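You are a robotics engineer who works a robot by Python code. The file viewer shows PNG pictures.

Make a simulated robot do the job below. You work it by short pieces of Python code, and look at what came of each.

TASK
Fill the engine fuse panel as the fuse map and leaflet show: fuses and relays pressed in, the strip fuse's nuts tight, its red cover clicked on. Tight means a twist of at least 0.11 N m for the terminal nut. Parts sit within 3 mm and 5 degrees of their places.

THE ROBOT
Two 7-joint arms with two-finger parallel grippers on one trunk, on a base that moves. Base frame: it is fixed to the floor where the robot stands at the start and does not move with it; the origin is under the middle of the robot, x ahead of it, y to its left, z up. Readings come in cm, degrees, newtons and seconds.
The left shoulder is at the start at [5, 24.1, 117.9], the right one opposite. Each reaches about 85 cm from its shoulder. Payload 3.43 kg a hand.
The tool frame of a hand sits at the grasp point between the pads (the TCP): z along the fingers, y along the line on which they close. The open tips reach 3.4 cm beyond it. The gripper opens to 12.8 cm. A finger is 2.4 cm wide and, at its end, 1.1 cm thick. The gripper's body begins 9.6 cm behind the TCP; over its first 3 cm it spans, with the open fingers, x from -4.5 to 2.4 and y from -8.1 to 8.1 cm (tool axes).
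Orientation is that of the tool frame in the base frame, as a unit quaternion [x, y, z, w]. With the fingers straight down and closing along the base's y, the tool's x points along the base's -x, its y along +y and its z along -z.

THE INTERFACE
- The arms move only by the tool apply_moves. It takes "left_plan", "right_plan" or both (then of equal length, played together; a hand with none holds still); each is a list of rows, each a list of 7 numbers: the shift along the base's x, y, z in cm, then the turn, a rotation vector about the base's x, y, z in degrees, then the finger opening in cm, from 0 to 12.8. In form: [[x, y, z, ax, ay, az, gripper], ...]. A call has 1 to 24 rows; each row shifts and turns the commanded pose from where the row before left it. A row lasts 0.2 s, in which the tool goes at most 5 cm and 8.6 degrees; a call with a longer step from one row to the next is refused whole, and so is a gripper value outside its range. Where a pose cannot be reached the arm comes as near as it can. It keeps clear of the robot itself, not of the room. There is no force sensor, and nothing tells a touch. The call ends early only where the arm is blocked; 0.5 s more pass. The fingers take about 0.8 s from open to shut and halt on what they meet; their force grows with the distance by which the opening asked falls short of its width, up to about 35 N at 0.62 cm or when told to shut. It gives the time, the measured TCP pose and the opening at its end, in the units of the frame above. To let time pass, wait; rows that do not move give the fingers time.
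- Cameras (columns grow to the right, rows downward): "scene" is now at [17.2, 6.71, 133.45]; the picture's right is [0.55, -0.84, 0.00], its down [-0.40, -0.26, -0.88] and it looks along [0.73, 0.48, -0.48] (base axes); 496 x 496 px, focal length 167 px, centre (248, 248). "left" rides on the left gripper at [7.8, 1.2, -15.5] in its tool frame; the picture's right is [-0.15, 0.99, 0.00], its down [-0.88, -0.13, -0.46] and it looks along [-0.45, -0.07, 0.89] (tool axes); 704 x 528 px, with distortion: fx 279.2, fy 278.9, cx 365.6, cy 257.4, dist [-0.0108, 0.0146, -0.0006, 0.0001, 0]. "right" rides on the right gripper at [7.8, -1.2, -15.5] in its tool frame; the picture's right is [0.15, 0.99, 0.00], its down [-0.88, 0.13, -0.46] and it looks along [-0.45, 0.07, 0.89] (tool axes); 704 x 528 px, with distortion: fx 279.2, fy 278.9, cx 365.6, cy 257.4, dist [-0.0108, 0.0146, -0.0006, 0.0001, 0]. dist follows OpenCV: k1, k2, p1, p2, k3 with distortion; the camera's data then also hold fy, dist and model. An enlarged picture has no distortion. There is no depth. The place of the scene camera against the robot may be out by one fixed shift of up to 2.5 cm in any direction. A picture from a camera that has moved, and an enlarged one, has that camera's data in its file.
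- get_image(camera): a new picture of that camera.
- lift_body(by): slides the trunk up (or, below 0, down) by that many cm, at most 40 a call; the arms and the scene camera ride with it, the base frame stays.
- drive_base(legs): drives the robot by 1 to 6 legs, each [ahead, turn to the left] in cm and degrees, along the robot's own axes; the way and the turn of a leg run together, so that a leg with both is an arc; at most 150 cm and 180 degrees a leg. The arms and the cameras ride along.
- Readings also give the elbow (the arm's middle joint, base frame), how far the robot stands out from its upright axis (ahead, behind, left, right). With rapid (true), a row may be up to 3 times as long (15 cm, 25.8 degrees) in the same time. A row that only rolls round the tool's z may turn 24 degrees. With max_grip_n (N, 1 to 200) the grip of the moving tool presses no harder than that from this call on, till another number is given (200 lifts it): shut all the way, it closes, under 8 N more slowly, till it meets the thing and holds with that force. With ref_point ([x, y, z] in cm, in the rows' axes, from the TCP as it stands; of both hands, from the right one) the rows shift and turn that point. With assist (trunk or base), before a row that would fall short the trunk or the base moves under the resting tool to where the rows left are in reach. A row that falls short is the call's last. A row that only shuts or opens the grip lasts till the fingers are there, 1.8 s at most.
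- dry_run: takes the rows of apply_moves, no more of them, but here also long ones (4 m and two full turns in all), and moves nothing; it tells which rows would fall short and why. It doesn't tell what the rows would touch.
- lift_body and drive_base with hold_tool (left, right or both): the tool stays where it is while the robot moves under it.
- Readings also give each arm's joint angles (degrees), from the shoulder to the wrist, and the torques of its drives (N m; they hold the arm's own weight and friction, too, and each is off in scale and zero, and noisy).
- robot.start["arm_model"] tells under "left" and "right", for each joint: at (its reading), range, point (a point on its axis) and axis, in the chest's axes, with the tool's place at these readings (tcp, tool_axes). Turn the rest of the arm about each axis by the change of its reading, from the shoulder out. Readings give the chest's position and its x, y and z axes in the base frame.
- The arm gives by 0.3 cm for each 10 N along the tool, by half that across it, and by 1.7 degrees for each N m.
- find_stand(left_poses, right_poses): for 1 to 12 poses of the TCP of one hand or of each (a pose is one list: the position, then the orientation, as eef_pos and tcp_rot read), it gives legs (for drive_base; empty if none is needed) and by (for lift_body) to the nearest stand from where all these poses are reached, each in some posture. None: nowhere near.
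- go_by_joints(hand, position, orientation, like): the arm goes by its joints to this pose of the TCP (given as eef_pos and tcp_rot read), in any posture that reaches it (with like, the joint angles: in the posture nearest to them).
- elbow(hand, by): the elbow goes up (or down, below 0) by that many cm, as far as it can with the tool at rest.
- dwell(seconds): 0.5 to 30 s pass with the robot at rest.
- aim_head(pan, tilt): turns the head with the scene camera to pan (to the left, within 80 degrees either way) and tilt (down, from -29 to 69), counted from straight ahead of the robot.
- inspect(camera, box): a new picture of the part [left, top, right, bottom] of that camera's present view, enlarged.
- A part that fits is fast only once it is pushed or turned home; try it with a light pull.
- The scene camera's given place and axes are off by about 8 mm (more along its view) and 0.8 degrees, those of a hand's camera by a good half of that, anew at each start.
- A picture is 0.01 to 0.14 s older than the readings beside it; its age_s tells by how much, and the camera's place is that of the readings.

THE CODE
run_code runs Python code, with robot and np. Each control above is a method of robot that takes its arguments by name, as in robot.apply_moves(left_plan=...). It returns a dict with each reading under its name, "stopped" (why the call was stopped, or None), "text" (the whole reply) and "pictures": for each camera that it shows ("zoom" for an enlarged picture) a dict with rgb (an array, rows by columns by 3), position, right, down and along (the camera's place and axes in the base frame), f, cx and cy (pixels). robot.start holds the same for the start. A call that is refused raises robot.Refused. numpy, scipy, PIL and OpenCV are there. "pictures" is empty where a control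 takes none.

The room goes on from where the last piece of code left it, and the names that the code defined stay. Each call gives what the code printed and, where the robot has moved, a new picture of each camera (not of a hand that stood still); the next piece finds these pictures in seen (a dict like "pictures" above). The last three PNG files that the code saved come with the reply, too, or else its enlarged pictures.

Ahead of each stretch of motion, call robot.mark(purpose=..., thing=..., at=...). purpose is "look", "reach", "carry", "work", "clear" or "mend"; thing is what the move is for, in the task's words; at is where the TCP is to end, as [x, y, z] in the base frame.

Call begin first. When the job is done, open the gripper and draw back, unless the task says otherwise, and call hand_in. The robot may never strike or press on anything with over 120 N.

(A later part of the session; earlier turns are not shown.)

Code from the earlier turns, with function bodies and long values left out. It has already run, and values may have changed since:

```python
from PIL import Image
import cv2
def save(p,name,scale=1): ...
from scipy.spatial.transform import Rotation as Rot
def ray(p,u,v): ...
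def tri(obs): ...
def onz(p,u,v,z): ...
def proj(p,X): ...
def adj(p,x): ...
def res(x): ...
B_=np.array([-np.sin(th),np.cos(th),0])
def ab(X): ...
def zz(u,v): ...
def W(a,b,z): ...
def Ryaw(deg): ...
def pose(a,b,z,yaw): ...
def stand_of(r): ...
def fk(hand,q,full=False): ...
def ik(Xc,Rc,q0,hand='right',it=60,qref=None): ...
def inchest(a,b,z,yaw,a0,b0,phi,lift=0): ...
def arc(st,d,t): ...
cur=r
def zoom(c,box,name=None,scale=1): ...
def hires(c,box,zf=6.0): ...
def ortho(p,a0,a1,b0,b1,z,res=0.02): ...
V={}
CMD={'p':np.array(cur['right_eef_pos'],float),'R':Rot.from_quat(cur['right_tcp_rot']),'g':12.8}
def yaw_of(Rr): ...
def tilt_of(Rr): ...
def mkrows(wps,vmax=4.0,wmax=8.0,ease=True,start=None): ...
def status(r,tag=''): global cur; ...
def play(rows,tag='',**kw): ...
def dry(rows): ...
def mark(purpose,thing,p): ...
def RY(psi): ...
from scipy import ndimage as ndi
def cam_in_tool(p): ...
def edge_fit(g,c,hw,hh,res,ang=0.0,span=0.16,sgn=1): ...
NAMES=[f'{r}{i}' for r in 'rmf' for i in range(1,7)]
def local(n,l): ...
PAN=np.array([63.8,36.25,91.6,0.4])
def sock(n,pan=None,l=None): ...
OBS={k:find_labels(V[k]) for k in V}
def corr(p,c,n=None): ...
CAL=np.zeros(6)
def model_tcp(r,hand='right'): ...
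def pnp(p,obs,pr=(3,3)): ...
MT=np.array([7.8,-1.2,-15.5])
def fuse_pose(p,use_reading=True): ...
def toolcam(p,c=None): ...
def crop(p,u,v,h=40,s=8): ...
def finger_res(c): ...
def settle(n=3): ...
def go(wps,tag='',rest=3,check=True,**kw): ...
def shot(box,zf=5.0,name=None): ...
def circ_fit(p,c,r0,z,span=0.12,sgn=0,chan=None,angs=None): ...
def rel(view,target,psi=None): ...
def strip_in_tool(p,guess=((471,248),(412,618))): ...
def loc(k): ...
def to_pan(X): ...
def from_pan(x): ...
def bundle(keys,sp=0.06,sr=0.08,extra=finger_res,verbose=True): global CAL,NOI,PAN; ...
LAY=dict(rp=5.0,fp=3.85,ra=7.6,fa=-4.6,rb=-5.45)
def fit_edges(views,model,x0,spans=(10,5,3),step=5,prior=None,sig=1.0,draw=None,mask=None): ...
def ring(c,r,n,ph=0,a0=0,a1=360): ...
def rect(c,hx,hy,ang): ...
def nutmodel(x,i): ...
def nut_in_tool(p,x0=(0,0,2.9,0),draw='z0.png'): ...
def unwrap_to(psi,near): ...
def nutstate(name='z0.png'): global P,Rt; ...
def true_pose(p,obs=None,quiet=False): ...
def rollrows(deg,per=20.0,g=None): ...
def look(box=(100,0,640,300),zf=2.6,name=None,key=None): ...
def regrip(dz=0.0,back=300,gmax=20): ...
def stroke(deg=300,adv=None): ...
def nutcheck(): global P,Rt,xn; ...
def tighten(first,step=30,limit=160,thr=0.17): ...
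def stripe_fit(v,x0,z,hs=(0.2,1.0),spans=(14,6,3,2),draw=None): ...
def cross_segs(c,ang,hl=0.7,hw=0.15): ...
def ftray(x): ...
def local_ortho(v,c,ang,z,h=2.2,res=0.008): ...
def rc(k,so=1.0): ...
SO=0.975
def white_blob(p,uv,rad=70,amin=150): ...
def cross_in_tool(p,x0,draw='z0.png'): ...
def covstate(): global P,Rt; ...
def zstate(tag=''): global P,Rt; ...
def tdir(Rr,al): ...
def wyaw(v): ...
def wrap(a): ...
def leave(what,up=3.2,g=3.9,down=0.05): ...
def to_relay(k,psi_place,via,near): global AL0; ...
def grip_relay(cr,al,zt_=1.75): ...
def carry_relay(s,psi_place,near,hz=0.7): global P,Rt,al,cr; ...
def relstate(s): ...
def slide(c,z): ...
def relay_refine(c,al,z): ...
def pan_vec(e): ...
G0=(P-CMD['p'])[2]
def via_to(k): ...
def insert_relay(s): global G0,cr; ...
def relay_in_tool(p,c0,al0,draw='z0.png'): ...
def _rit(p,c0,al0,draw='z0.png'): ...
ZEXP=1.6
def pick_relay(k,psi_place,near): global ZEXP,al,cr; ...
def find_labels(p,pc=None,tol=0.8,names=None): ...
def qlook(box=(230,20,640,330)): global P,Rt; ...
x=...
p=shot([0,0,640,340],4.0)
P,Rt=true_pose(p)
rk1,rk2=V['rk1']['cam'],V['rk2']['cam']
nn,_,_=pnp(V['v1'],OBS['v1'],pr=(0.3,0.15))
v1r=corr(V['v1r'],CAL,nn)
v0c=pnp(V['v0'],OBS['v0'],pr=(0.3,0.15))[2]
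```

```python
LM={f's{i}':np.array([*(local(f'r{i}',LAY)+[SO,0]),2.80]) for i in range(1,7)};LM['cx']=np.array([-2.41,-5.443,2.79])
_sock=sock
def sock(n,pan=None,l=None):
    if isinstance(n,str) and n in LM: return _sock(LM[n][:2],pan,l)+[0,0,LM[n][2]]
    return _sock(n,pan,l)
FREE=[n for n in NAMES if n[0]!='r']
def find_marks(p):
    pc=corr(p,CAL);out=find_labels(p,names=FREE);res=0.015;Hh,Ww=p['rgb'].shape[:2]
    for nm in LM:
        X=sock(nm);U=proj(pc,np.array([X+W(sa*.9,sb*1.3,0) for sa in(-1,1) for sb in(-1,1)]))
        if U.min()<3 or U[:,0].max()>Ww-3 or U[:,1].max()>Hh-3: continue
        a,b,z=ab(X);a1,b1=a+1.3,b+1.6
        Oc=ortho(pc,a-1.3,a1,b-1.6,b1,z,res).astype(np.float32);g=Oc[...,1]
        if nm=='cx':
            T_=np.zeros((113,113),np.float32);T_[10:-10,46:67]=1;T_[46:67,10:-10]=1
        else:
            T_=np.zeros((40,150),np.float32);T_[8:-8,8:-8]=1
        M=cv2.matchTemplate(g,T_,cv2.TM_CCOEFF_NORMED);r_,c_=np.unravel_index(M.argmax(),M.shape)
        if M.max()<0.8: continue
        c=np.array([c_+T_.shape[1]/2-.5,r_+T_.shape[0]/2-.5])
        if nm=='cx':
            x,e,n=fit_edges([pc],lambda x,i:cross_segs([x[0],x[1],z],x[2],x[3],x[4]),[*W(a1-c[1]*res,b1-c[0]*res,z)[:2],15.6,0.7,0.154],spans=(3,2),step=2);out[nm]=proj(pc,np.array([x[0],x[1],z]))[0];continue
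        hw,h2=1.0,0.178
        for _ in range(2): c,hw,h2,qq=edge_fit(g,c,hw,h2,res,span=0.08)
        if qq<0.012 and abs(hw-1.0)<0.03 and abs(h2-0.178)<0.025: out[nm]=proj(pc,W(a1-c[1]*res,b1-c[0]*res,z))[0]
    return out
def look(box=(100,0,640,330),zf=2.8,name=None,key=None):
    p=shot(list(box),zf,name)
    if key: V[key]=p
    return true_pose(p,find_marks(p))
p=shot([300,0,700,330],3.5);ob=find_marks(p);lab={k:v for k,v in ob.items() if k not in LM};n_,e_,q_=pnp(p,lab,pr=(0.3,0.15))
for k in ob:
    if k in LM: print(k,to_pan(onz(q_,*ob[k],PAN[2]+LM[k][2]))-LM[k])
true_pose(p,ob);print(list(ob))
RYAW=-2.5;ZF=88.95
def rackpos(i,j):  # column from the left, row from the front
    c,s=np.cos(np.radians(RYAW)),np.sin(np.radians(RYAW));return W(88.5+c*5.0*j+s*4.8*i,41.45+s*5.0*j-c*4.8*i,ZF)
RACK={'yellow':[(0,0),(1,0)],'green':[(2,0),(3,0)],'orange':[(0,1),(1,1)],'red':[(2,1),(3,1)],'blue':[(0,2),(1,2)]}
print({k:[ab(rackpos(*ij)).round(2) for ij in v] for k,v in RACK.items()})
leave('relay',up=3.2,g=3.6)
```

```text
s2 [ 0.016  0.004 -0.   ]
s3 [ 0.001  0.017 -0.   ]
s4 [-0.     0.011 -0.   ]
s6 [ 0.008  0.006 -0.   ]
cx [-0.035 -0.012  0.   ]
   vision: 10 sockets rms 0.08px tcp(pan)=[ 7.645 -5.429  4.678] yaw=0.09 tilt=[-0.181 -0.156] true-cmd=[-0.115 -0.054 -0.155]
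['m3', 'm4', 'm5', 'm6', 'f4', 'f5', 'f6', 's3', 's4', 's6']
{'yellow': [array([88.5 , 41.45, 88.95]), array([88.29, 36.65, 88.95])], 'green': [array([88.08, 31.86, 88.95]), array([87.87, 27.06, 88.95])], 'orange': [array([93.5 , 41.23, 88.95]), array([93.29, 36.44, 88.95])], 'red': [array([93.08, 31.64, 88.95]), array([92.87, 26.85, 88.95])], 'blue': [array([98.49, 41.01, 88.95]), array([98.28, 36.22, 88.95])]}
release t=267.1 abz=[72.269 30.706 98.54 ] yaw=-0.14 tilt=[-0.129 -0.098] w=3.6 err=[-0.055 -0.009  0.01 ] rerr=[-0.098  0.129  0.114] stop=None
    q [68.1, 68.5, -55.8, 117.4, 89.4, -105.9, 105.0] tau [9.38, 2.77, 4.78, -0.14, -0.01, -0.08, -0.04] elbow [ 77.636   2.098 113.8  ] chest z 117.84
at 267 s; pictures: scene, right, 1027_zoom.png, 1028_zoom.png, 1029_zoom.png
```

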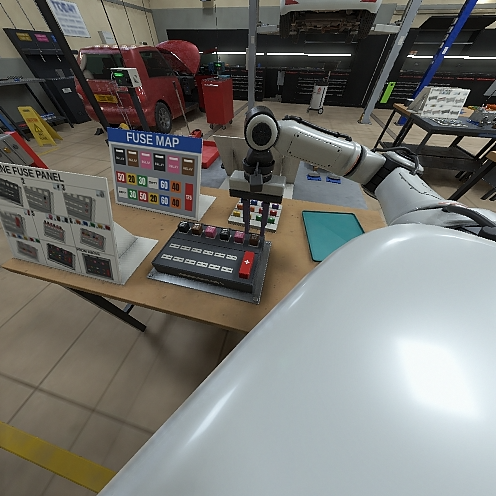

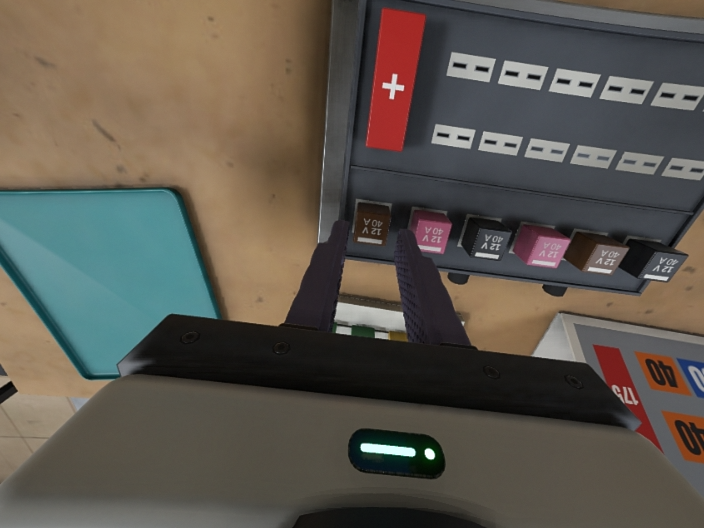

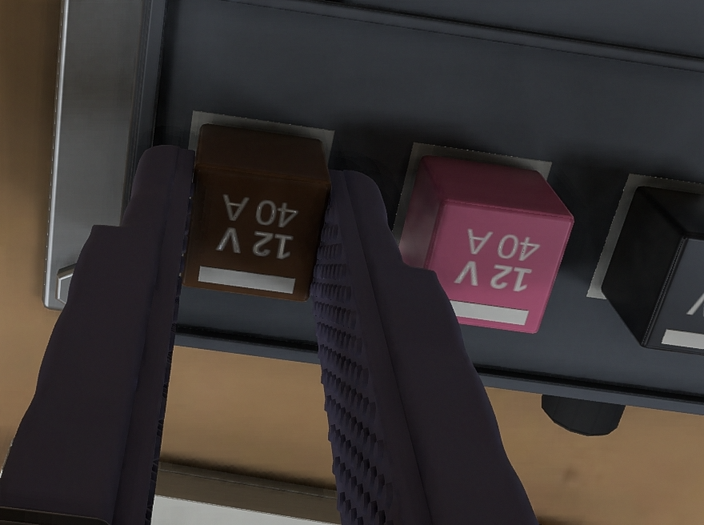

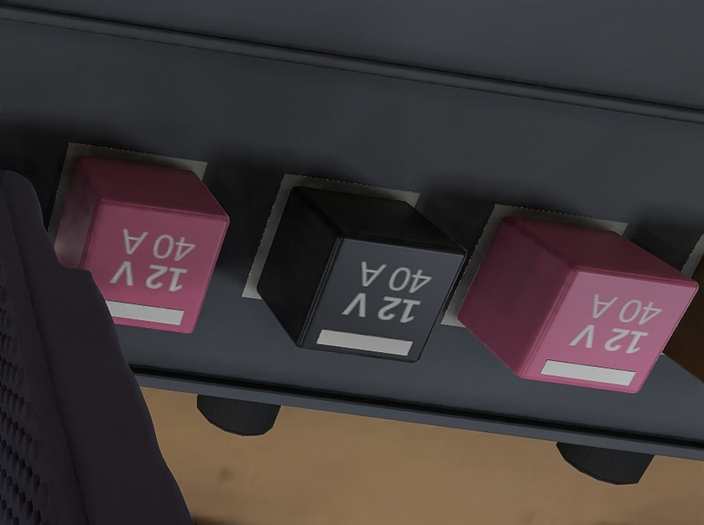

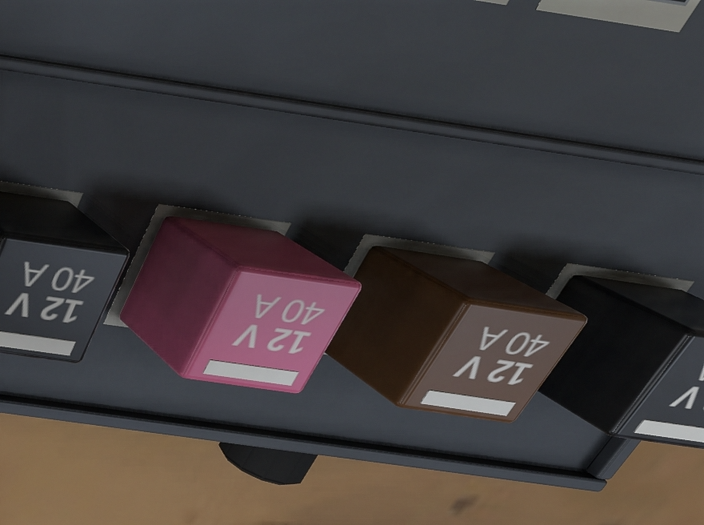

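```python
LM['cx']=np.array([-2.447,-5.452,2.735])
T0=rackpos(2,1);mark('reach','50 A fuse',T0+[0,0,2.1])
r=robot.drive_base(legs=[[0,15]],hold_tool='right');print(r['text']);status(r,'turned')
x,y,h=r['robot x, y, heading'];print(ab(np.array([x,y,0])),h-15.2)
for nm,X in(('blue',rackpos(0,2)+[0,0,2.1]),('blue up',rackpos(0,2)+[0,0,8]),('f6',sock('f6')+[0,0,4.2]),('f6 up',sock('f6')+[0,0,8])):
    d=X-CMD['p'];print(nm,robot.dry_run(right_plan=[[*map(float,d),0,0,88.0,2.0]])['text'])
```

```text
clock: 270.1
left_eef_pos: [-28.89, 55.92, 117.84]
left_tcp_rot: [-0.7, 0.714, 0.0, -0.002]
left_width: 12.81
left_joint angles: [7.8, 121.3, 6.9, 93.1, 122.5, -102.1, 6.6]
left_joint torques: [4.63, 10.62, 6.21, -3.22, 0.0, 0.03, 0.02]
left_elbow: [-31.04, 26.94, 134.29]
right_eef_pos: [61.7, 48.59, 98.5]
right_tcp_rot: [-0.134, 0.991, 0.001, -0.001]
right_width: 3.6
right_joint angles: [61.9, 101.0, -55.7, 128.8, 98.4, -91.7, 102.6]
right_joint torques: [3.51, 4.83, 4.0, -0.89, 0.03, 0.04, -0.04]
right_elbow: [74.21, 21.26, 120.58]
trunk travel left (down, up): [-34.8, 5.3]
robot x, y, heading: [19.32, 20.68, 88.4]
stands out: [38.4, 28.0, 57.1, 61.3]
chest position: [19.18, 20.84, 117.84]
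chest axes: [[0.0262, 0.9997, 0.0001], [-0.9997, 0.0262, 0.0], [0.0, 0.0, 1.0]]
head pan, tilt: [-44.9, 49.9]
turned t=270.1 abz=[72.281 30.713 98.5  ] yaw=0.20 tilt=[-0.099  0.129] w=3.6 err=[-0.043 -0.002 -0.03 ] rerr=[0.129 0.098 0.455] stop=None
    q [61.9, 101.0, -55.7, 128.8, 98.4, -91.7, 102.6] tau [3.51, 4.83, 4.0, -0.89, 0.03, 0.04, -0.04] elbow [ 77.188   1.059 120.58 ] chest z 117.84
[24.066 14.891  0.   ] 73.2
blue every row is in reach
blue up every row is in reach
f6 every row is in reach
f6 up every row is in reach
at 270 s; pictures: scene, left
```

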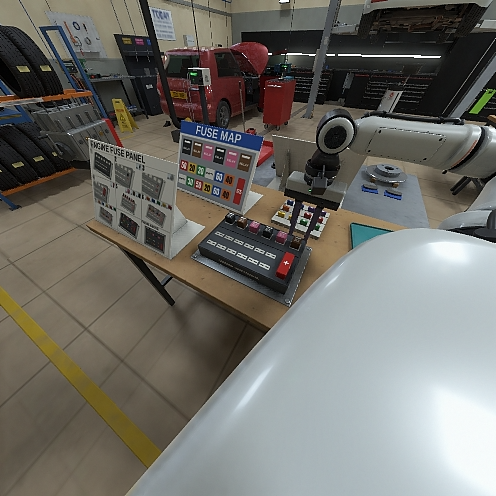

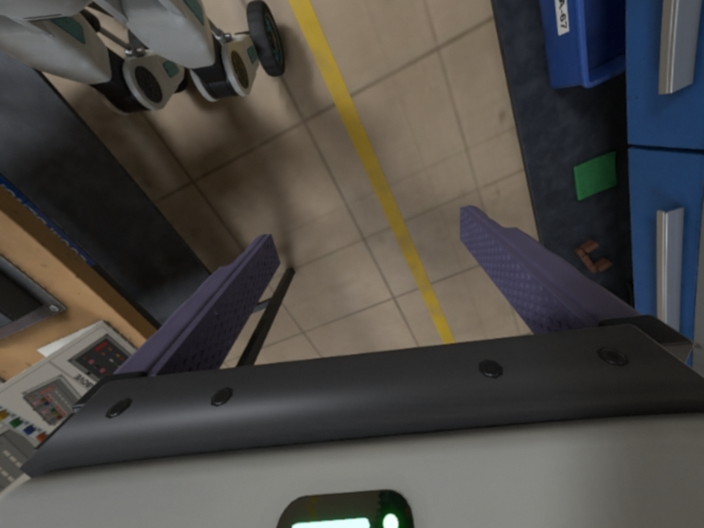

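```python
def to_fuse(ij,what,near=0):
    T0=rackpos(*ij);hov=T0+[0,0,4.3];D=unwrap_to(90+RYAW-0.3,near)
    mark('reach',what,T0+[0,0,2.1])
    a0,b0,_=ab(CMD['p']);a1,b1,_=ab(hov);t=np.clip((78-a0)/(a1-a0),0.3,0.8);via=W(a0+t*(a1-a0),b0+t*(b1-b0),98.3)
    dirv=(via-hov)*[1,1,0];dirv/=np.linalg.norm(dirv)
    go([dict(p=via,dyaw=D*0.4,v=3.8,g=2.2),dict(p=hov+dirv*1.3+[0,0,1.6],dyaw=D*0.52,v=3.5),dict(p=hov,dyaw=D*0.08,v=1.2)],'hover '+what,rest=3)
to_fuse((2,1),'50 A fuse',87)
V['f0']=shot([325,185,425,285],6.0);tc=toolcam(V['f0'])
zt_=V['f0']['tcp'][2]-ZF;print(zt_)
Image.fromarray(local_ortho(tc,(0,0),0,zt_,h=3,res=0.006)).save('z0.png')
```

```text
hover 50 A fuse t=273.3 abz=[93.032 31.531 93.16 ] yaw=87.71 tilt=[-0.53  -0.246] w=2.21 err=[-0.045 -0.11  -0.09 ] rerr=[-0.244  0.531  0.513] stop=None
    q [55.9, 91.2, -58.5, 82.6, 91.3, -87.9, -22.8] tau [5.97, 8.45, 5.75, 0.01, -0.09, -0.01, 0.04] elbow [ 78.803   5.439 117.99 ] chest z 117.84
4.228904582145759
at 273 s; pictures: scene, right, z0.png
```

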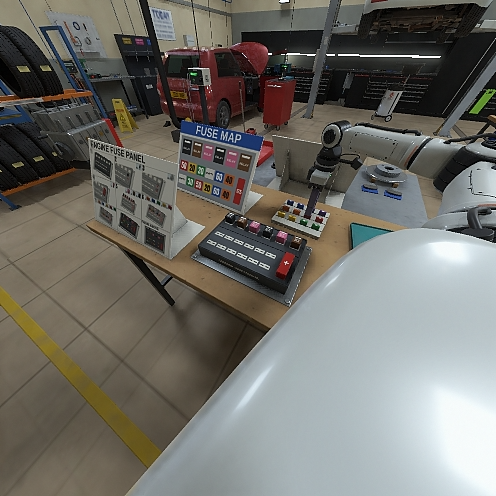

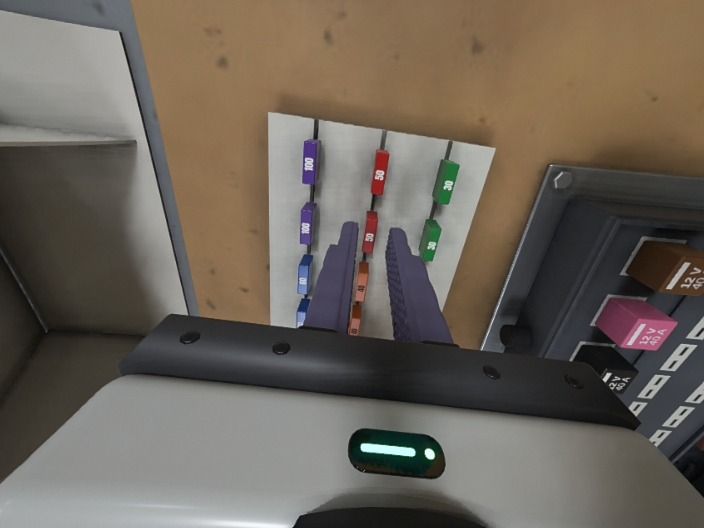

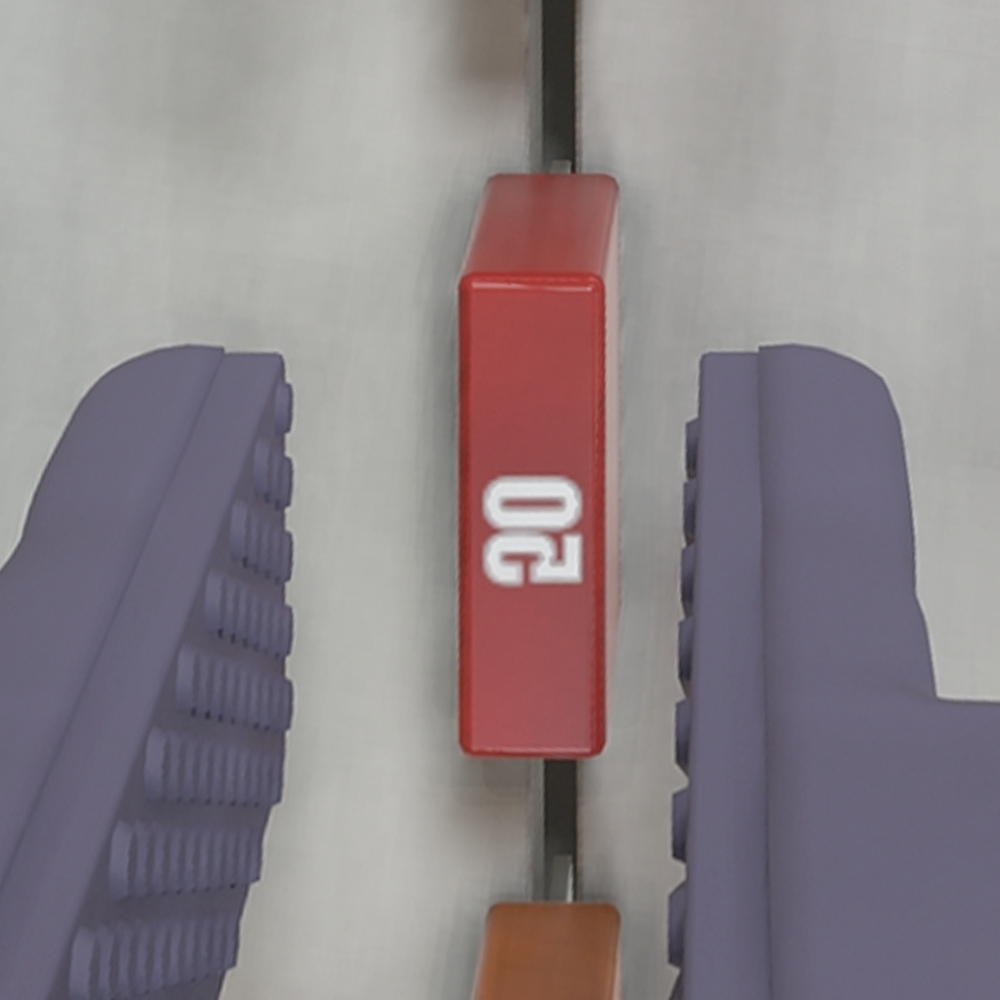

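```python
CAMT=MT+CAL[:3]
def fuse_in_tool(p,z,held=False,draw='z0.png',wz=0.4):
    tc=toolcam(p);res=0.006;t=np.arange(3,-3,-res)
    G=np.array([0,0,z])+t[:,None,None]*np.array([1.,0,0])+t[None,300:700,None]*np.array([0,1.,0]);ty=t[300:700]
    uv=proj(tc,G.reshape(-1,3)).reshape(len(t),400,2).astype(np.float32);im=cv2.remap(p['rgb'],uv[...,0],uv[...,1],cv2.INTER_CUBIC)
    f=cv2.GaussianBlur(im.astype(np.float32),(0,0),1.2)+6;ch=f/f.sum(2,keepdims=True)
    ref=np.median(ch[(t>0.5)&(t<1.1)][:,np.abs(ty)<0.15].reshape(-1,3),0);g=ref-1/3
    s=((ch-1/3)@g)/(g@g);off=np.linalg.norm((ch-1/3)-s[...,None]*g,axis=2)/np.linalg.norm(g);s=np.clip(s,0,1.2)-1.5*np.clip(off-0.15,0,1)
    def edge(prof,ax,lo,hi,sg):
        d=sg*np.gradient(ndi.gaussian_filter1d(prof,2.0));d=np.where((ax>lo)&(ax<hi),d,0);k=d.argmax();w=np.clip(d[k-5:k+6],0,None);return float((w*ax[k-5:k+6]).sum()/w.sum()),float(d[k])
    yc=-0.015
    if not held:
        pr=s[(t>0.45)&(t<1.1)].mean(0);yl,_=edge(pr,ty,0.05,0.9,1);yc=yl-0.435
    yy=(ty>yc-0.05)&(ty<yc+0.25);xf,q1=edge(s[:,yy].mean(1),t,-1.85,-1.05,-1)
    yy=(ty>yc-0.3)&(ty<yc+0.05);xb,q2=edge(s[:,yy].mean(1),t,1.7,2.6,1)
    D=z-CAMT[2];u1=(CAMT[0]-xf)/D;u2=(CAMT[0]-xb)/D
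    Dm=(2.856+u2*2.12)/(u1-u2);Dz=wz*Dm+(1-wz)*D
    x=CAMT[0]-(u1*Dz+u2*(Dz+2.12))/2
    c=np.array([x,yc,Dz+CAMT[2]]);print('   fuse in tool',c,'z by size',round(Dm+CAMT[2],2),'expected',round(z,2),'edges',round(q1,3),round(q2,3))
    if draw:
        o=np.clip((im/255.)**0.7*255,0,255).astype(np.uint8)
        for xx in(xf,xb): r_=int(round((3-xx)/res));cv2.line(o,(60,r_),(340,r_),(0,255,0),1)
        c_=int(round((ty[0]-yc)/res));cv2.line(o,(c_,0),(c_,999),(0,255,0),1);Image.fromarray(o[::-1,::-1][::-1].transpose(1,0,2)).save(draw)
    assert abs(Dm-D)<0.6
    return c
cf=fuse_in_tool(V['f0'],zt_)
```

```text
fuse in tool [-0.111 -0.189  4.216] z by size 4.2 expected 4.23 edges 0.115 0.086
at 273 s; pictures: z0.png
```

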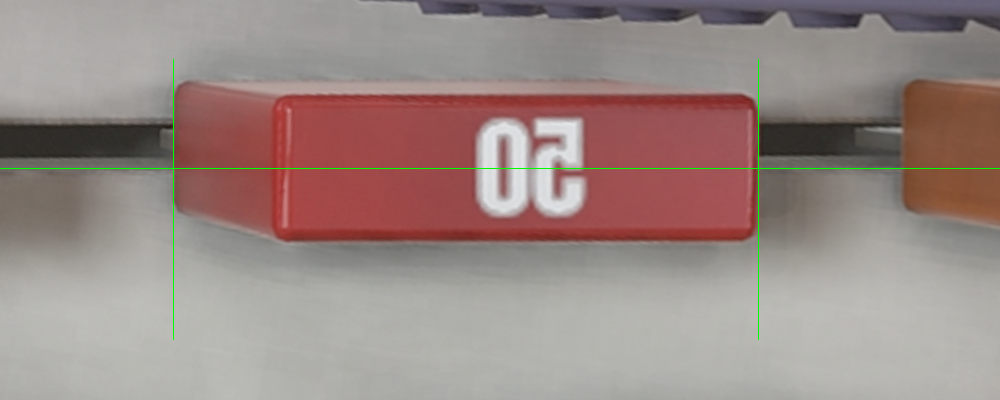

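```python
HF=3.43;HFB=2.16
def grip_fuse(cf,zt_=2.1):
    global ZEXP
    go([dict(p=CMD['p']+CMD['R'].apply([cf[0],cf[1]+0.015,cf[2]-zt_]),n=3)],'at fuse',rest=1)
    play([[0,0,0,0,0,0,0.0]],'close',max_grip_n=30)
    assert 0.65<cur['right_width']<1.0
    ZEXP=0.5*(zt_-0.02)+0.5*(cur['right_eef_pos'][2]-ZF)
def fusestate(s):
    e=to_pan(P+Rt.apply(cf+[0,0,HF]))-np.array([*local(s,LAY),0]);ey_=wrap(yaw_of(Rt)-90-PAN[3])
    print(f'   ==> {s} blades off',e,'top z',round(to_pan(P+Rt.apply(cf))[2],3),'yaw',round(ey_,2),'give',round((P-CMD['p'])[2],3));return e,ey_
def carry_fuse(s,what,hz=0.7):
    global P,Rt,cf
    T_=sock(s);hov=T_+[0,0,2.1+HF+hz]+W(0.05,0.03,0.1)
    mark('carry',what,T_+[0,0,2.1+HFB]);D=unwrap_to(90+PAN[3]-0.3,0)
    p0=CMD['p'].copy();zc=100.3;a0,b0,_=ab(p0);a1,b1,_=ab(hov)
    at=lambda a,z:W(a,b0+(b1-b0)*(a-a0)/(a1-a0),z)
    go([dict(p=p0+[0,0,2.2],v=1.2),dict(p=at(a0-3.5,p0[2]+5.5),v=2.6),dict(p=at(77,zc),dyaw=D*0.5,v=3.8),dict(p=at(a1+2.0,zc-0.2),dyaw=D*0.5,v=3.8),dict(p=hov+[0,0,1.3],v=2.0),dict(p=hov,v=0.8)],'over '+s,rest=3)
    P,Rt=look();p=shot([325,195,425,280],6.0);V['fh']=p;cf=fuse_in_tool(p,ZEXP,held=True);fusestate(s)
grip_fuse(cf);carry_fuse('m1','50 A fuse');save(V['fh'],'z1.png',1.5)
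```

```text
at fuse t=274.3 abz=[93.168 31.65  90.92 ] yaw=87.55 tilt=[-0.505 -0.086] w=2.21 err=[-0.088 -0.094 -0.214] rerr=[-0.084  0.506  0.352] stop=None
    q [54.0, 90.5, -60.1, 81.7, 91.5, -84.3, -23.1] tau [5.89, 8.08, 5.26, -0.64, -0.03, -0.06, -0.01] elbow [ 78.717   5.846 117.55 ] chest z 117.84
close t=275.6 abz=[93.151 31.665 90.96 ] yaw=87.55 tilt=[-0.505 -0.086] w=0.78 err=[-0.105 -0.079 -0.174] rerr=[-0.084  0.506  0.352] stop=None
    q [54.0, 90.5, -60.1, 81.8, 91.5, -84.4, -23.1] tau [6.27, 8.3, 4.9, -0.78, -0.04, -0.02, 0.03] elbow [ 78.932   5.57  117.7  ] chest z 117.84
over m1 t=279.9 abz=[64.352 55.23  96.8  ] yaw=90.33 tilt=[-0.321  0.042] w=0.78 err=[-0.179 -0.115 -0.028] rerr=[0.043 0.321 0.434] stop=None
    q [79.4, 47.4, -70.4, 91.7, 83.5, -101.7, 25.4] tau [13.74, 1.49, 5.19, 0.42, -0.04, -0.08, -0.03] elbow [ 75.564  27.883 114.51 ] chest z 117.82
   vision: 9 sockets rms 0.05px tcp(pan)=[-0.048 19.208  6.218] yaw=90.13 tilt=[-0.479 -0.06 ] true-cmd=[-0.098 -0.073 -0.112]
   fuse in tool [-0.017 -0.015  2.08 ] z by size 2.13 expected 2.04 edges 0.086 0.104
   ==> m1 blades off [-0.079 -0.031  0.708] top z 4.138 yaw 0.13 give -0.112
at 280 s; pictures: scene, right, z0.png, z1.png
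```

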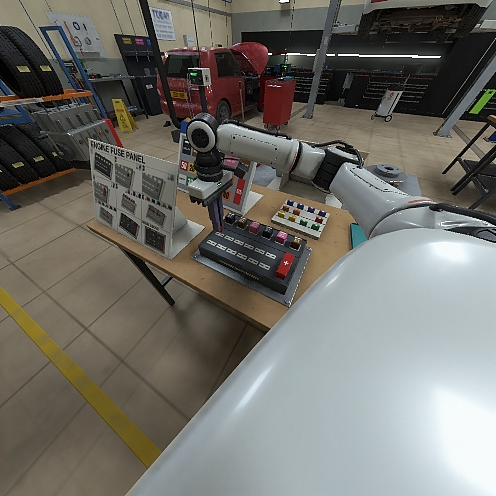

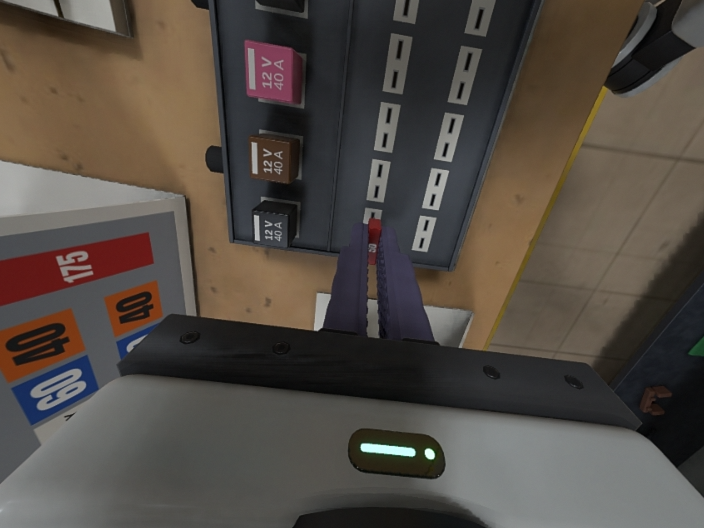

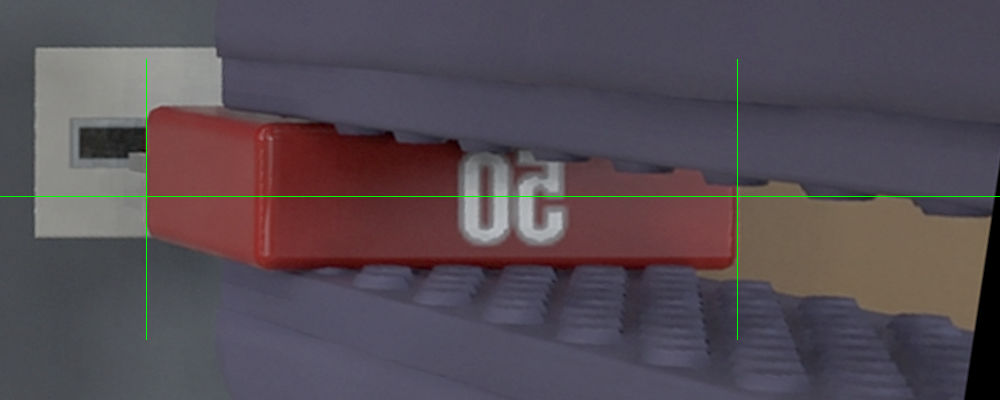

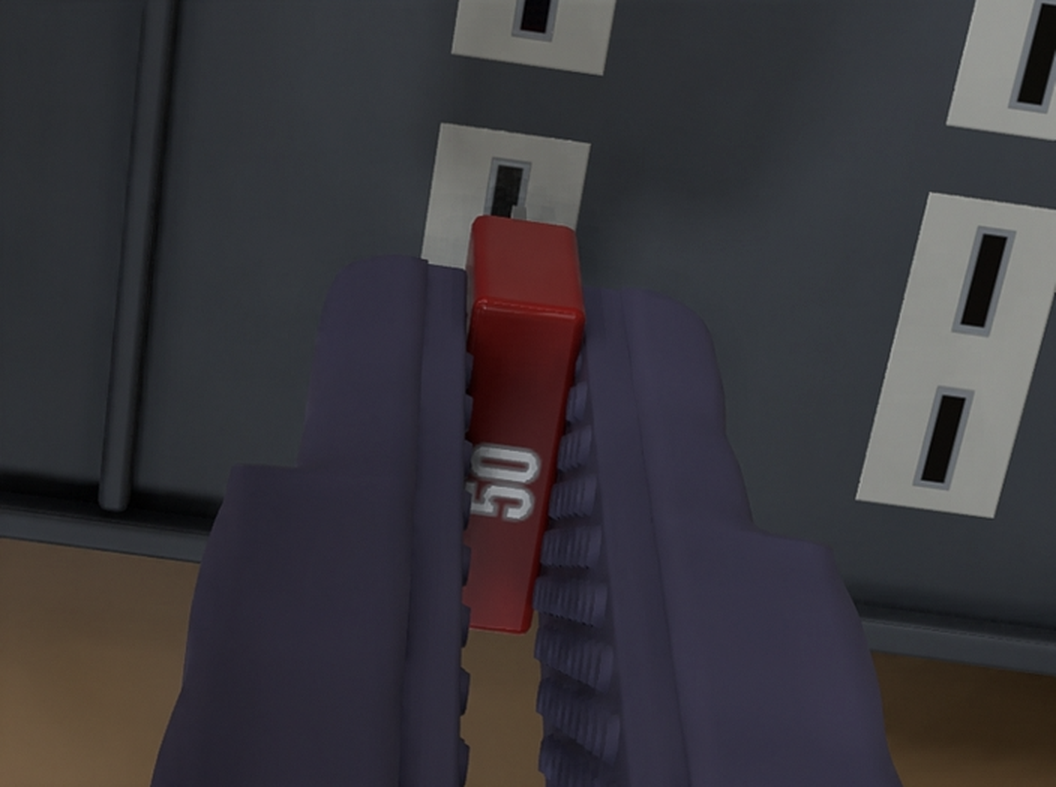

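```python
def qlook(box=(200,20,560,330)):
    global P,Rt
    P,Rt=look(box=box,zf=2.8)
def feed_fuse(s):
    global G0
    e,ey_=fusestate(s);G0=(P-CMD['p'])[2]
    assert abs(ey_)<2 and np.hypot(*e[:2])<0.4 and e[2]>0.3
    lat=pan_vec([-e[0],-e[1],0])
    go([dict(p=CMD['p']+lat+[0,0,-0.15],dyaw=-ey_,n=1),dict(p=CMD['p']+lat+[0,0,-(e[2]+0.6)],n=4)],'insert '+s,rest=1);qlook();e,_=fusestate(s)
    assert e[2]<-0.2 and np.hypot(*e[:2])<0.15,'blades not in'
    return e
def press_fuse(s,what,e,force=0.8):
    mark('work',what,sock(s)+[0,0,2.1+HFB]);give=(P-CMD['p'])[2]-G0
    go([dict(p=CMD['p']+[0,0,-(e[2]+HF-HFB)+give-force],n=4)],'press '+s,rest=2);qlook();e,_=fusestate(s)
    return e
def pull_fuse(s,z0):
    give=(P-CMD['p'])[2]
    go([dict(p=CMD['p']+[0,0,give-G0+0.07],n=3)],'light pull',rest=2);qlook();e,_=fusestate(s)
    save(shot([305,170,445,275],5.0),'z1.png')
    assert e[2]-z0<0.025,'came loose'
e=feed_fuse('m1');e=press_fuse('m1','50 A fuse',e)
p=shot([325,195,425,280],6.0);fuse_in_tool(p,ZEXP,held=True)
```

```text
==> m1 blades off [-0.079 -0.031  0.708] top z 4.138 yaw 0.13 give -0.112
insert m1 t=281.3 abz=[64.486 55.266 95.61 ] yaw=90.49 tilt=[-0.573 -0.008] w=0.78 err=[-0.124 -0.11   0.09 ] rerr=[-0.004  0.573  0.724] stop=None
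    q [78.1, 47.7, -70.7, 91.6, 82.7, -100.2, 24.9] tau [11.69, 2.15, 4.28, -0.45, -0.54, -0.14, -0.06] elbow [ 75.604  27.955 113.79 ] chest z 117.82
   vision: 9 sockets rms 0.06px tcp(pan)=[ 0.035 19.25   5.073] yaw=90.20 tilt=[-0.601  0.036] true-cmd=[-0.094 -0.061  0.051]
   ==> m1 blades off [-0.008  0.021 -0.437] top z 2.992 yaw 0.2 give 0.051
press m1 t=282.5 abz=[64.468 55.354 94.59 ] yaw=90.33 tilt=[-0.503 -0.098] w=0.78 err=[-0.142 -0.022  0.54 ] rerr=[-0.095  0.504  0.563] stop=None
    q [77.1, 47.5, -70.9, 91.4, 81.9, -99.3, 24.7] tau [8.16, 0.71, 1.78, -0.46, -0.52, 0.46, -0.02] elbow [ 75.554  28.    113.49 ] chest z 117.89
   vision: 8 sockets rms 0.07px tcp(pan)=[ 0.022 19.253  4.155] yaw=90.15 tilt=[-0.537  0.011] true-cmd=[-0.107 -0.058  0.603]
   ==> m1 blades off [-0.014  0.021 -1.355] top z 2.074 yaw 0.15 give 0.603
   fuse in tool [-0.004 -0.015  2.01 ] z by size 1.96 expected 2.04 edges 0.077 0.111
at 283 s; pictures: scene, right, z0.png
```

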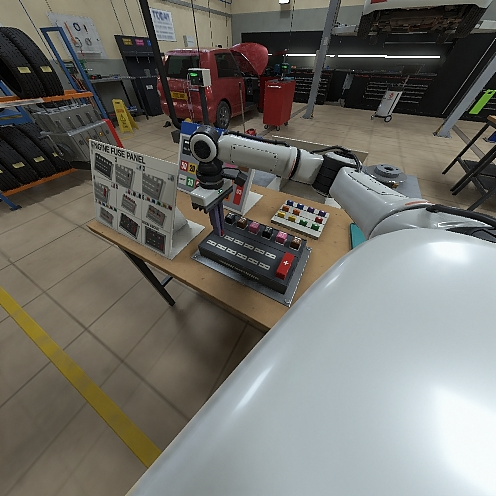

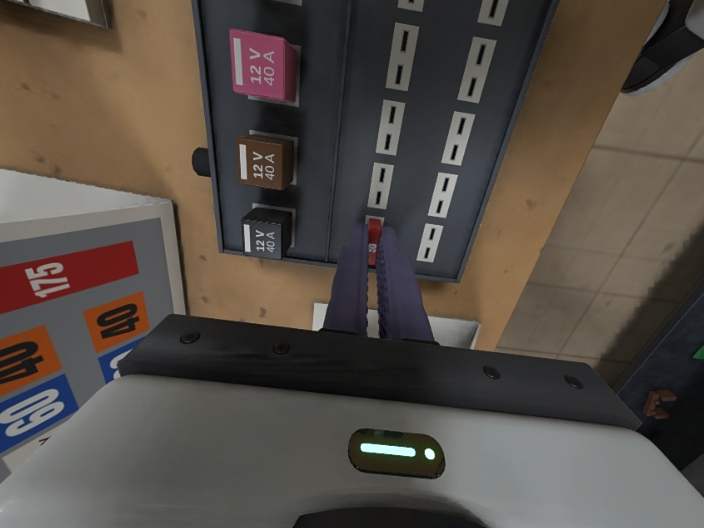

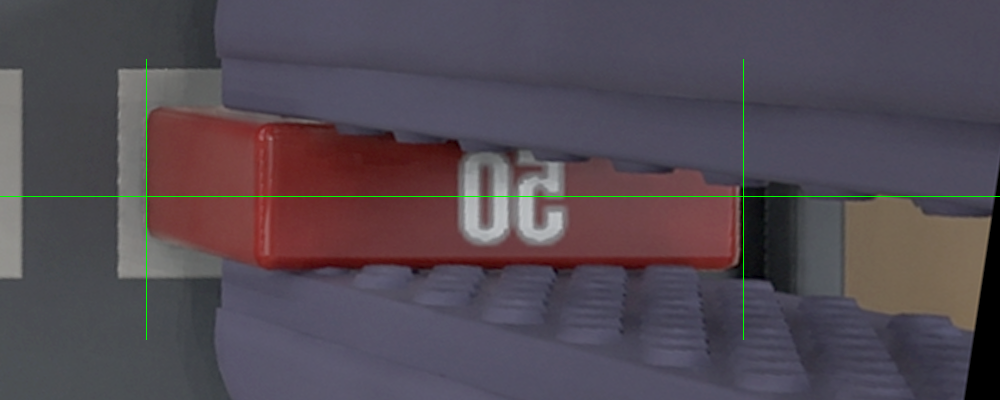

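```python
HFB=2.12;pull_fuse('m1',e[2])
def pick_fuse(ij,what):
    global cf
    to_fuse(ij,what,0);p=shot([325,185,425,285],6.0);cf=fuse_in_tool(p,p['tcp'][2]-ZF,draw='z2.png')
    assert np.hypot(*cf[:2])<0.45
    grip_fuse(cf)
def set_fuse(s,what):
    e=feed_fuse(s);e=press_fuse(s,what,e,0.75)
    assert abs(e[2]+HF-HFB)<0.16,'not home'
    pull_fuse(s,e[2]);FREE.remove(s)
FREE.remove('m1')
leave('50 A fuse',up=3.3,g=2.0)
pick_fuse((0,0),'20 A fuse');carry_fuse('m2','20 A fuse')
```

```text
light pull t=283.6 abz=[64.483 55.37  94.6  ] yaw=90.33 tilt=[-0.594 -0.168] w=0.78 err=[-0.127 -0.006 -0.234] rerr=[-0.165  0.595  0.563] stop=None
    q [77.5, 47.6, -71.6, 91.5, 82.3, -99.0, 24.9] tau [13.45, 2.26, 5.63, -0.6, -0.62, -0.01, -0.08] elbow [ 75.321  27.597 113.57 ] chest z 118.01
   vision: 8 sockets rms 0.07px tcp(pan)=[ 0.028 19.268  4.157] yaw=90.16 tilt=[-0.585 -0.16 ] true-cmd=[-0.101 -0.043 -0.179]
   ==> m1 blades off [-0.013  0.02  -1.353] top z 2.077 yaw 0.16 give -0.179
release t=285.3 abz=[64.483 55.37  98.11 ] yaw=90.33 tilt=[-0.252 -0.049] w=1.99 err=[-0.127 -0.006 -0.024] rerr=[-0.048  0.252  0.563] stop=None
    q [80.5, 47.2, -69.9, 91.3, 84.0, -103.0, 25.3] tau [13.9, 0.44, 5.41, -0.47, 0.01, -0.2, 0.01] elbow [ 75.533  28.037 114.86 ] chest z 118.02
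hover 20 A fuse t=288.1 abz=[88.412 41.418 93.02 ] yaw=87.55 tilt=[-0.278 -0.203] w=2.21 err=[-0.088 -0.032 -0.23 ] rerr=[-0.202  0.278  0.352] stop=None
    q [70.7, 76.4, -68.3, 80.3, 85.4, -92.3, -11.3] tau [9.39, 4.66, 5.41, 0.44, -0.12, -0.11, 0.08] elbow [ 79.669  12.633 115.83 ] chest z 118.03
   fuse in tool [-0.072 -0.188  4.091] z by size 4.08 expected 4.1 edges 0.091 0.084
at fuse t=289.0 abz=[88.609 41.417 91.04 ] yaw=87.46 tilt=[-0.278 -0.203] w=2.21 err=[-0.068 -0.097 -0.219] rerr=[-0.202  0.278  0.262] stop=None
    q [68.5, 75.9, -69.0, 79.4, 85.2, -89.5, -11.7] tau [8.95, 4.15, 5.2, -0.02, -0.08, -0.04, -0.03] elbow [ 79.586  13.05  115.29 ] chest z 118.03
close t=290.0 abz=[88.563 41.439 91.03 ] yaw=87.55 tilt=[-0.278 -0.203] w=0.8 err=[-0.114 -0.074 -0.229] rerr=[-0.202  0.278  0.352] stop=None
    q [68.4, 76.0, -68.9, 79.6, 85.3, -89.4, -11.6] tau [8.95, 5.11, 5.12, -0.12, 0.02, -0.03, 0.05] elbow [ 79.547  12.832 115.31 ] chest z 118.03
over m2 t=293.5 abz=[64.517 51.527 96.68 ] yaw=90.33 tilt=[-0.664 -0.077] w=0.8 err=[-0.027  0.032 -0.148] rerr=[-0.074  0.664  0.434] stop=None
    q [80.3, 54.1, -71.8, 100.7, 86.8, -100.9, 28.5] tau [12.33, 1.54, 5.14, -0.02, 0.01, -0.13, 0.04] elbow [ 77.132  24.691 114.61 ] chest z 117.38
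   vision: 9 sockets rms 0.05px tcp(pan)=[ 0.013 15.459  6.13 ] yaw=90.11 tilt=[-0.655 -0.122] true-cmd=[-0.037  0.029 -0.2  ]
   fuse in tool [ 0.017 -0.015  2.092] z by size 2.11 expected 2.08 edges 0.127 0.092
   ==> m2 blades off [-0.035  0.031  0.608] top z 4.038 yaw 0.11 give -0.2
at 294 s; pictures: scene, right, z1.png, z2.png, z0.png
```

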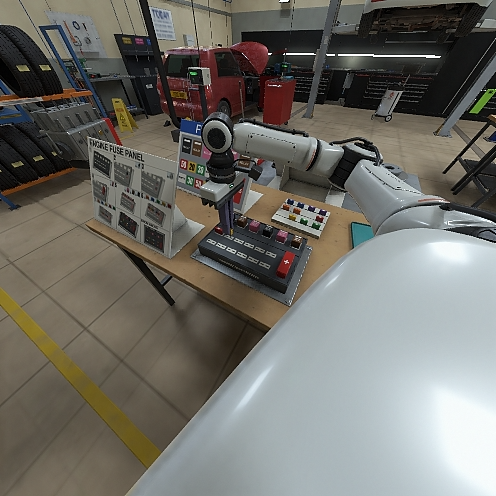

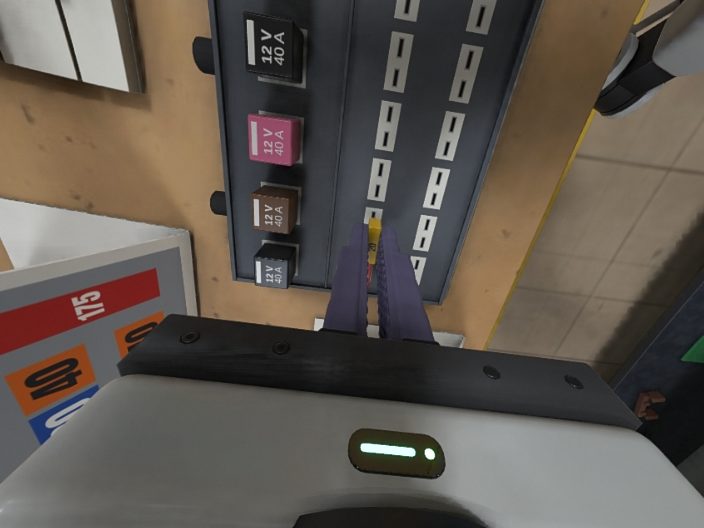

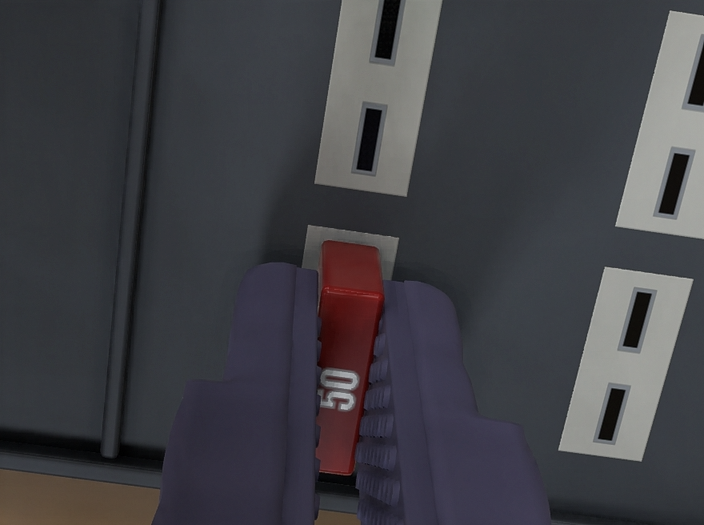

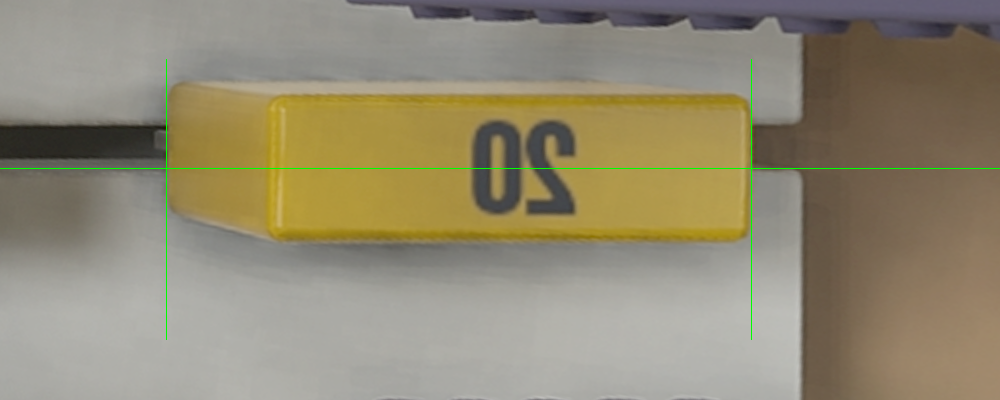

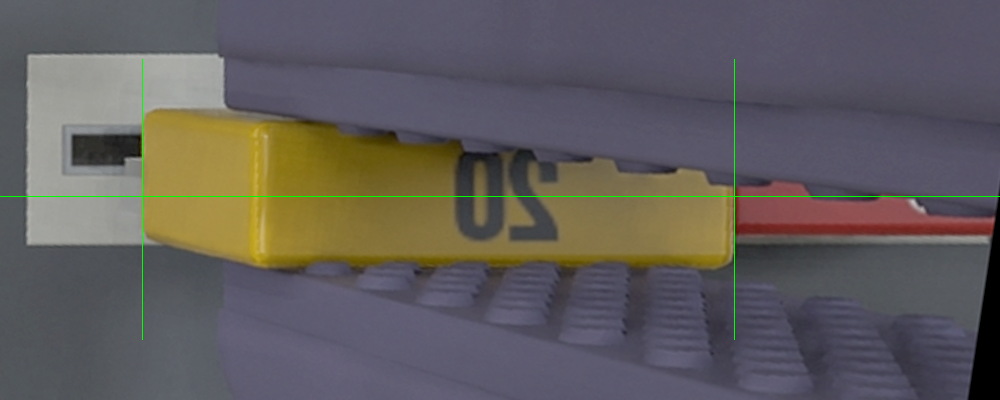

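```python
set_fuse('m2','20 A fuse')
pr=CMD['p'].copy();mark('clear','20 A fuse',pr+[0,0,3.3])
play(mkrows([dict(p=pr-[0,0,0.05],g=2.0,n=1),dict(n=1),dict(p=pr+[0,0,3.3],R=Rot.from_rotvec(np.radians(-0.35)*B_)*CMD['R'],v=1.7)]),'release')
pick_fuse((2,0),'30 A fuse');carry_fuse('m3','30 A fuse');set_fuse('m3','30 A fuse')
```

```text
==> m2 blades off [-0.035  0.031  0.608] top z 4.038 yaw 0.11 give -0.2
insert m2 t=295.0 abz=[64.504 51.479 95.58 ] yaw=90.33 tilt=[-0.482  0.063] w=0.8 err=[-0.075  0.015 -0.04 ] rerr=[0.065 0.482 0.548] stop=None
    q [79.1, 54.3, -72.1, 101.0, 85.9, -99.7, 28.3] tau [10.12, 1.19, 4.55, 0.28, 0.13, 0.12, -0.05] elbow [ 76.947  24.886 114.59 ] chest z 117.39
   vision: 9 sockets rms 0.06px tcp(pan)=[ 0.058 15.405  5.123] yaw=90.13 tilt=[-0.558 -0.062] true-cmd=[-0.028  0.006  0.001]
   ==> m2 blades off [ 0.019 -0.017 -0.399] top z 3.03 yaw 0.13 give 0.001
press m2 t=296.2 abz=[64.406 51.422 94.62 ] yaw=90.24 tilt=[ 0.07  -0.091] w=0.8 err=[-0.173 -0.042  0.46 ] rerr=[-0.091 -0.069  0.457] stop=None
    q [78.1, 54.1, -72.5, 101.1, 84.7, -99.0, 28.5] tau [7.06, 0.37, 1.4, -0.53, -0.08, 0.34, -0.01] elbow [ 77.016  24.608 113.68 ] chest z 117.24
   vision: 8 sockets rms 0.06px tcp(pan)=[-0.002 15.42   4.242] yaw=90.08 tilt=[-0.039 -0.063] true-cmd=[-0.087  0.021  0.58 ]
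   ==> m2 blades off [ 0.01  -0.003 -1.28 ] top z 2.15 yaw 0.08 give 0.58
light pull t=297.3 abz=[64.42  51.439 94.62 ] yaw=90.33 tilt=[-0.112 -0.231] w=0.8 err=[-0.158 -0.025 -0.39 ] rerr=[-0.23   0.113  0.548] stop=None
    q [78.2, 54.1, -72.5, 101.2, 84.9, -99.1, 28.6] tau [11.47, 1.54, 5.05, -0.11, 0.18, -0.18, -0.03] elbow [ 77.016  24.608 113.68 ] chest z 117.29
   vision: 8 sockets rms 0.07px tcp(pan)=[ 0.005 15.433  4.246] yaw=90.10 tilt=[-0.137 -0.209] true-cmd=[-0.081  0.033 -0.266]
   ==> m2 blades off [ 0.006 -0.004 -1.277] top z 2.153 yaw 0.1 give -0.266
release t=299.0 abz=[64.647 51.357 98.19 ] yaw=90.33 tilt=[-0.091 -0.07 ] w=1.98 err=[ 0.068 -0.107 -0.12 ] rerr=[-0.071  0.441  0.548] stop=None
    q [81.4, 53.7, -70.4, 100.8, 87.5, -103.4, 28.9] tau [12.5, 1.26, 4.91, 0.18, -0.02, -0.19, -0.08] elbow [ 76.733  24.747 114.94 ] chest z 117.29
hover 30 A fuse t=301.9 abz=[87.94  31.785 93.04 ] yaw=87.62 tilt=[ 0.228 -0.117] w=2.19 err=[-0.141 -0.074 -0.21 ] rerr=[-0.104  0.122  0.423] stop=None
    q [66.9, 95.0, -71.0, 96.3, 91.1, -85.8, -12.7] tau [5.0, 5.28, 5.64, -1.22, -0.04, -0.11, 0.02] elbow [ 78.311   3.552 119.   ] chest z 117.89
   fuse in tool [-0.081 -0.129  4.157] z by size 4.21 expected 4.12 edges 0.099 0.071
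at fuse t=302.9 abz=[88.161 31.912 91.02 ] yaw=87.62 tilt=[ 0.295 -0.21 ] w=2.19 err=[-0.051 -0.022 -0.174] rerr=[-0.196  0.055  0.423] stop=None
    q [64.9, 94.2, -72.7, 95.5, 90.7, -82.2, -12.8] tau [5.34, 5.57, 5.04, -0.72, -0.06, -0.06, -0.02] elbow [ 78.318   3.768 118.47 ] chest z 117.89
close t=304.2 abz=[88.245 31.992 91.05 ] yaw=87.62 tilt=[ 0.228 -0.117] w=0.78 err=[ 0.033  0.059 -0.144] rerr=[-0.104  0.122  0.423] stop=None
    q [64.9, 94.3, -72.6, 95.5, 90.7, -82.3, -12.8] tau [5.27, 5.57, 5.47, -0.85, 0.0, -0.09, -0.05] elbow [ 78.092   4.005 118.95 ] chest z 117.89
over m3 t=308.1 abz=[64.466 47.717 96.75 ] yaw=90.33 tilt=[-0.07   0.091] w=0.78 err=[-0.091  0.072 -0.078] rerr=[0.089 0.42  0.434] stop=None
    q [78.2, 60.4, -70.6, 109.8, 87.6, -100.5, 31.2] tau [10.3, 1.9, 5.07, 0.0, 0.02, -0.07, -0.01] elbow [ 78.455  21.513 114.96 ] chest z 117.68
   vision: 9 sockets rms 0.05px tcp(pan)=[ 0.032 11.635  6.145] yaw=90.17 tilt=[-0.032  0.107] true-cmd=[-0.018  0.055 -0.185]
   fuse in tool [ 0.048 -0.015  2.116] z by size 2.15 expected 2.09 edges 0.279 0.077
   ==> m3 blades off [0.044 0.048 0.599] top z 4.029 yaw 0.17 give -0.185
   ==> m3 blades off [0.044 0.048 0.599] top z 4.029 yaw 0.17 give -0.185
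insert m3 t=309.4 abz=[64.48  47.578 95.57 ] yaw=90.33 tilt=[0.021 0.161] w=0.78 err=[-0.032 -0.019 -0.059] rerr=[0.159 0.328 0.602] stop=None
    q [76.9, 60.7, -71.0, 110.2, 86.5, -99.1, 31.2] tau [8.96, 2.36, 3.82, 0.17, -0.02, -0.18, 0.01] elbow [ 78.338  21.389 114.58 ] chest z 117.68
   vision: 9 sockets rms 0.03px tcp(pan)=[-0.005 11.556  5.112] yaw=90.14 tilt=[0.037 0.164] true-cmd=[-0.011  0.023 -0.019]
   ==> m3 blades off [ 0.014 -0.026 -0.434] top z 2.996 yaw 0.14 give -0.019
press m3 t=310.7 abz=[64.478 47.724 94.75 ] yaw=90.17 tilt=[0.273 0.209] w=0.78 err=[-0.034  0.127  0.581] rerr=[0.207 0.076 0.442] stop=None
    q [75.8, 60.6, -71.4, 110.2, 85.3, -98.1, 31.2] tau [5.63, -0.35, 1.02, 0.09, 0.28, 0.51, -0.03] elbow [ 78.312  21.406 114.18 ] chest z 117.67
   vision: 8 sockets rms 0.04px tcp(pan)=[-0.028 11.585  4.225] yaw=90.07 tilt=[0.259 0.302] true-cmd=[-0.034  0.053  0.553]
   ==> m3 blades off [ 0.012  0.017 -1.321] top z 2.109 yaw 0.07 give 0.553
light pull t=311.8 abz=[64.491 47.731 94.76 ] yaw=90.17 tilt=[0.182 0.14 ] w=0.78 err=[-0.022  0.134 -0.218] rerr=[0.138 0.168 0.441] stop=None
    q [75.9, 60.6, -71.3, 110.3, 85.5, -98.3, 31.3] tau [10.37, 1.09, 5.31, 0.54, 0.63, -0.21, 0.01] elbow [ 78.242  21.415 114.39 ] chest z 117.58
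   vision: 8 sockets rms 0.04px tcp(pan)=[-0.02  11.599  4.227] yaw=90.10 tilt=[0.151 0.136] true-cmd=[-0.026  0.066 -0.253]
   ==> m3 blades off [ 0.01   0.014 -1.319] top z 2.111 yaw 0.1 give -0.253
at 312 s; pictures: scene, right, z2.png, z0.png, z1.png
```

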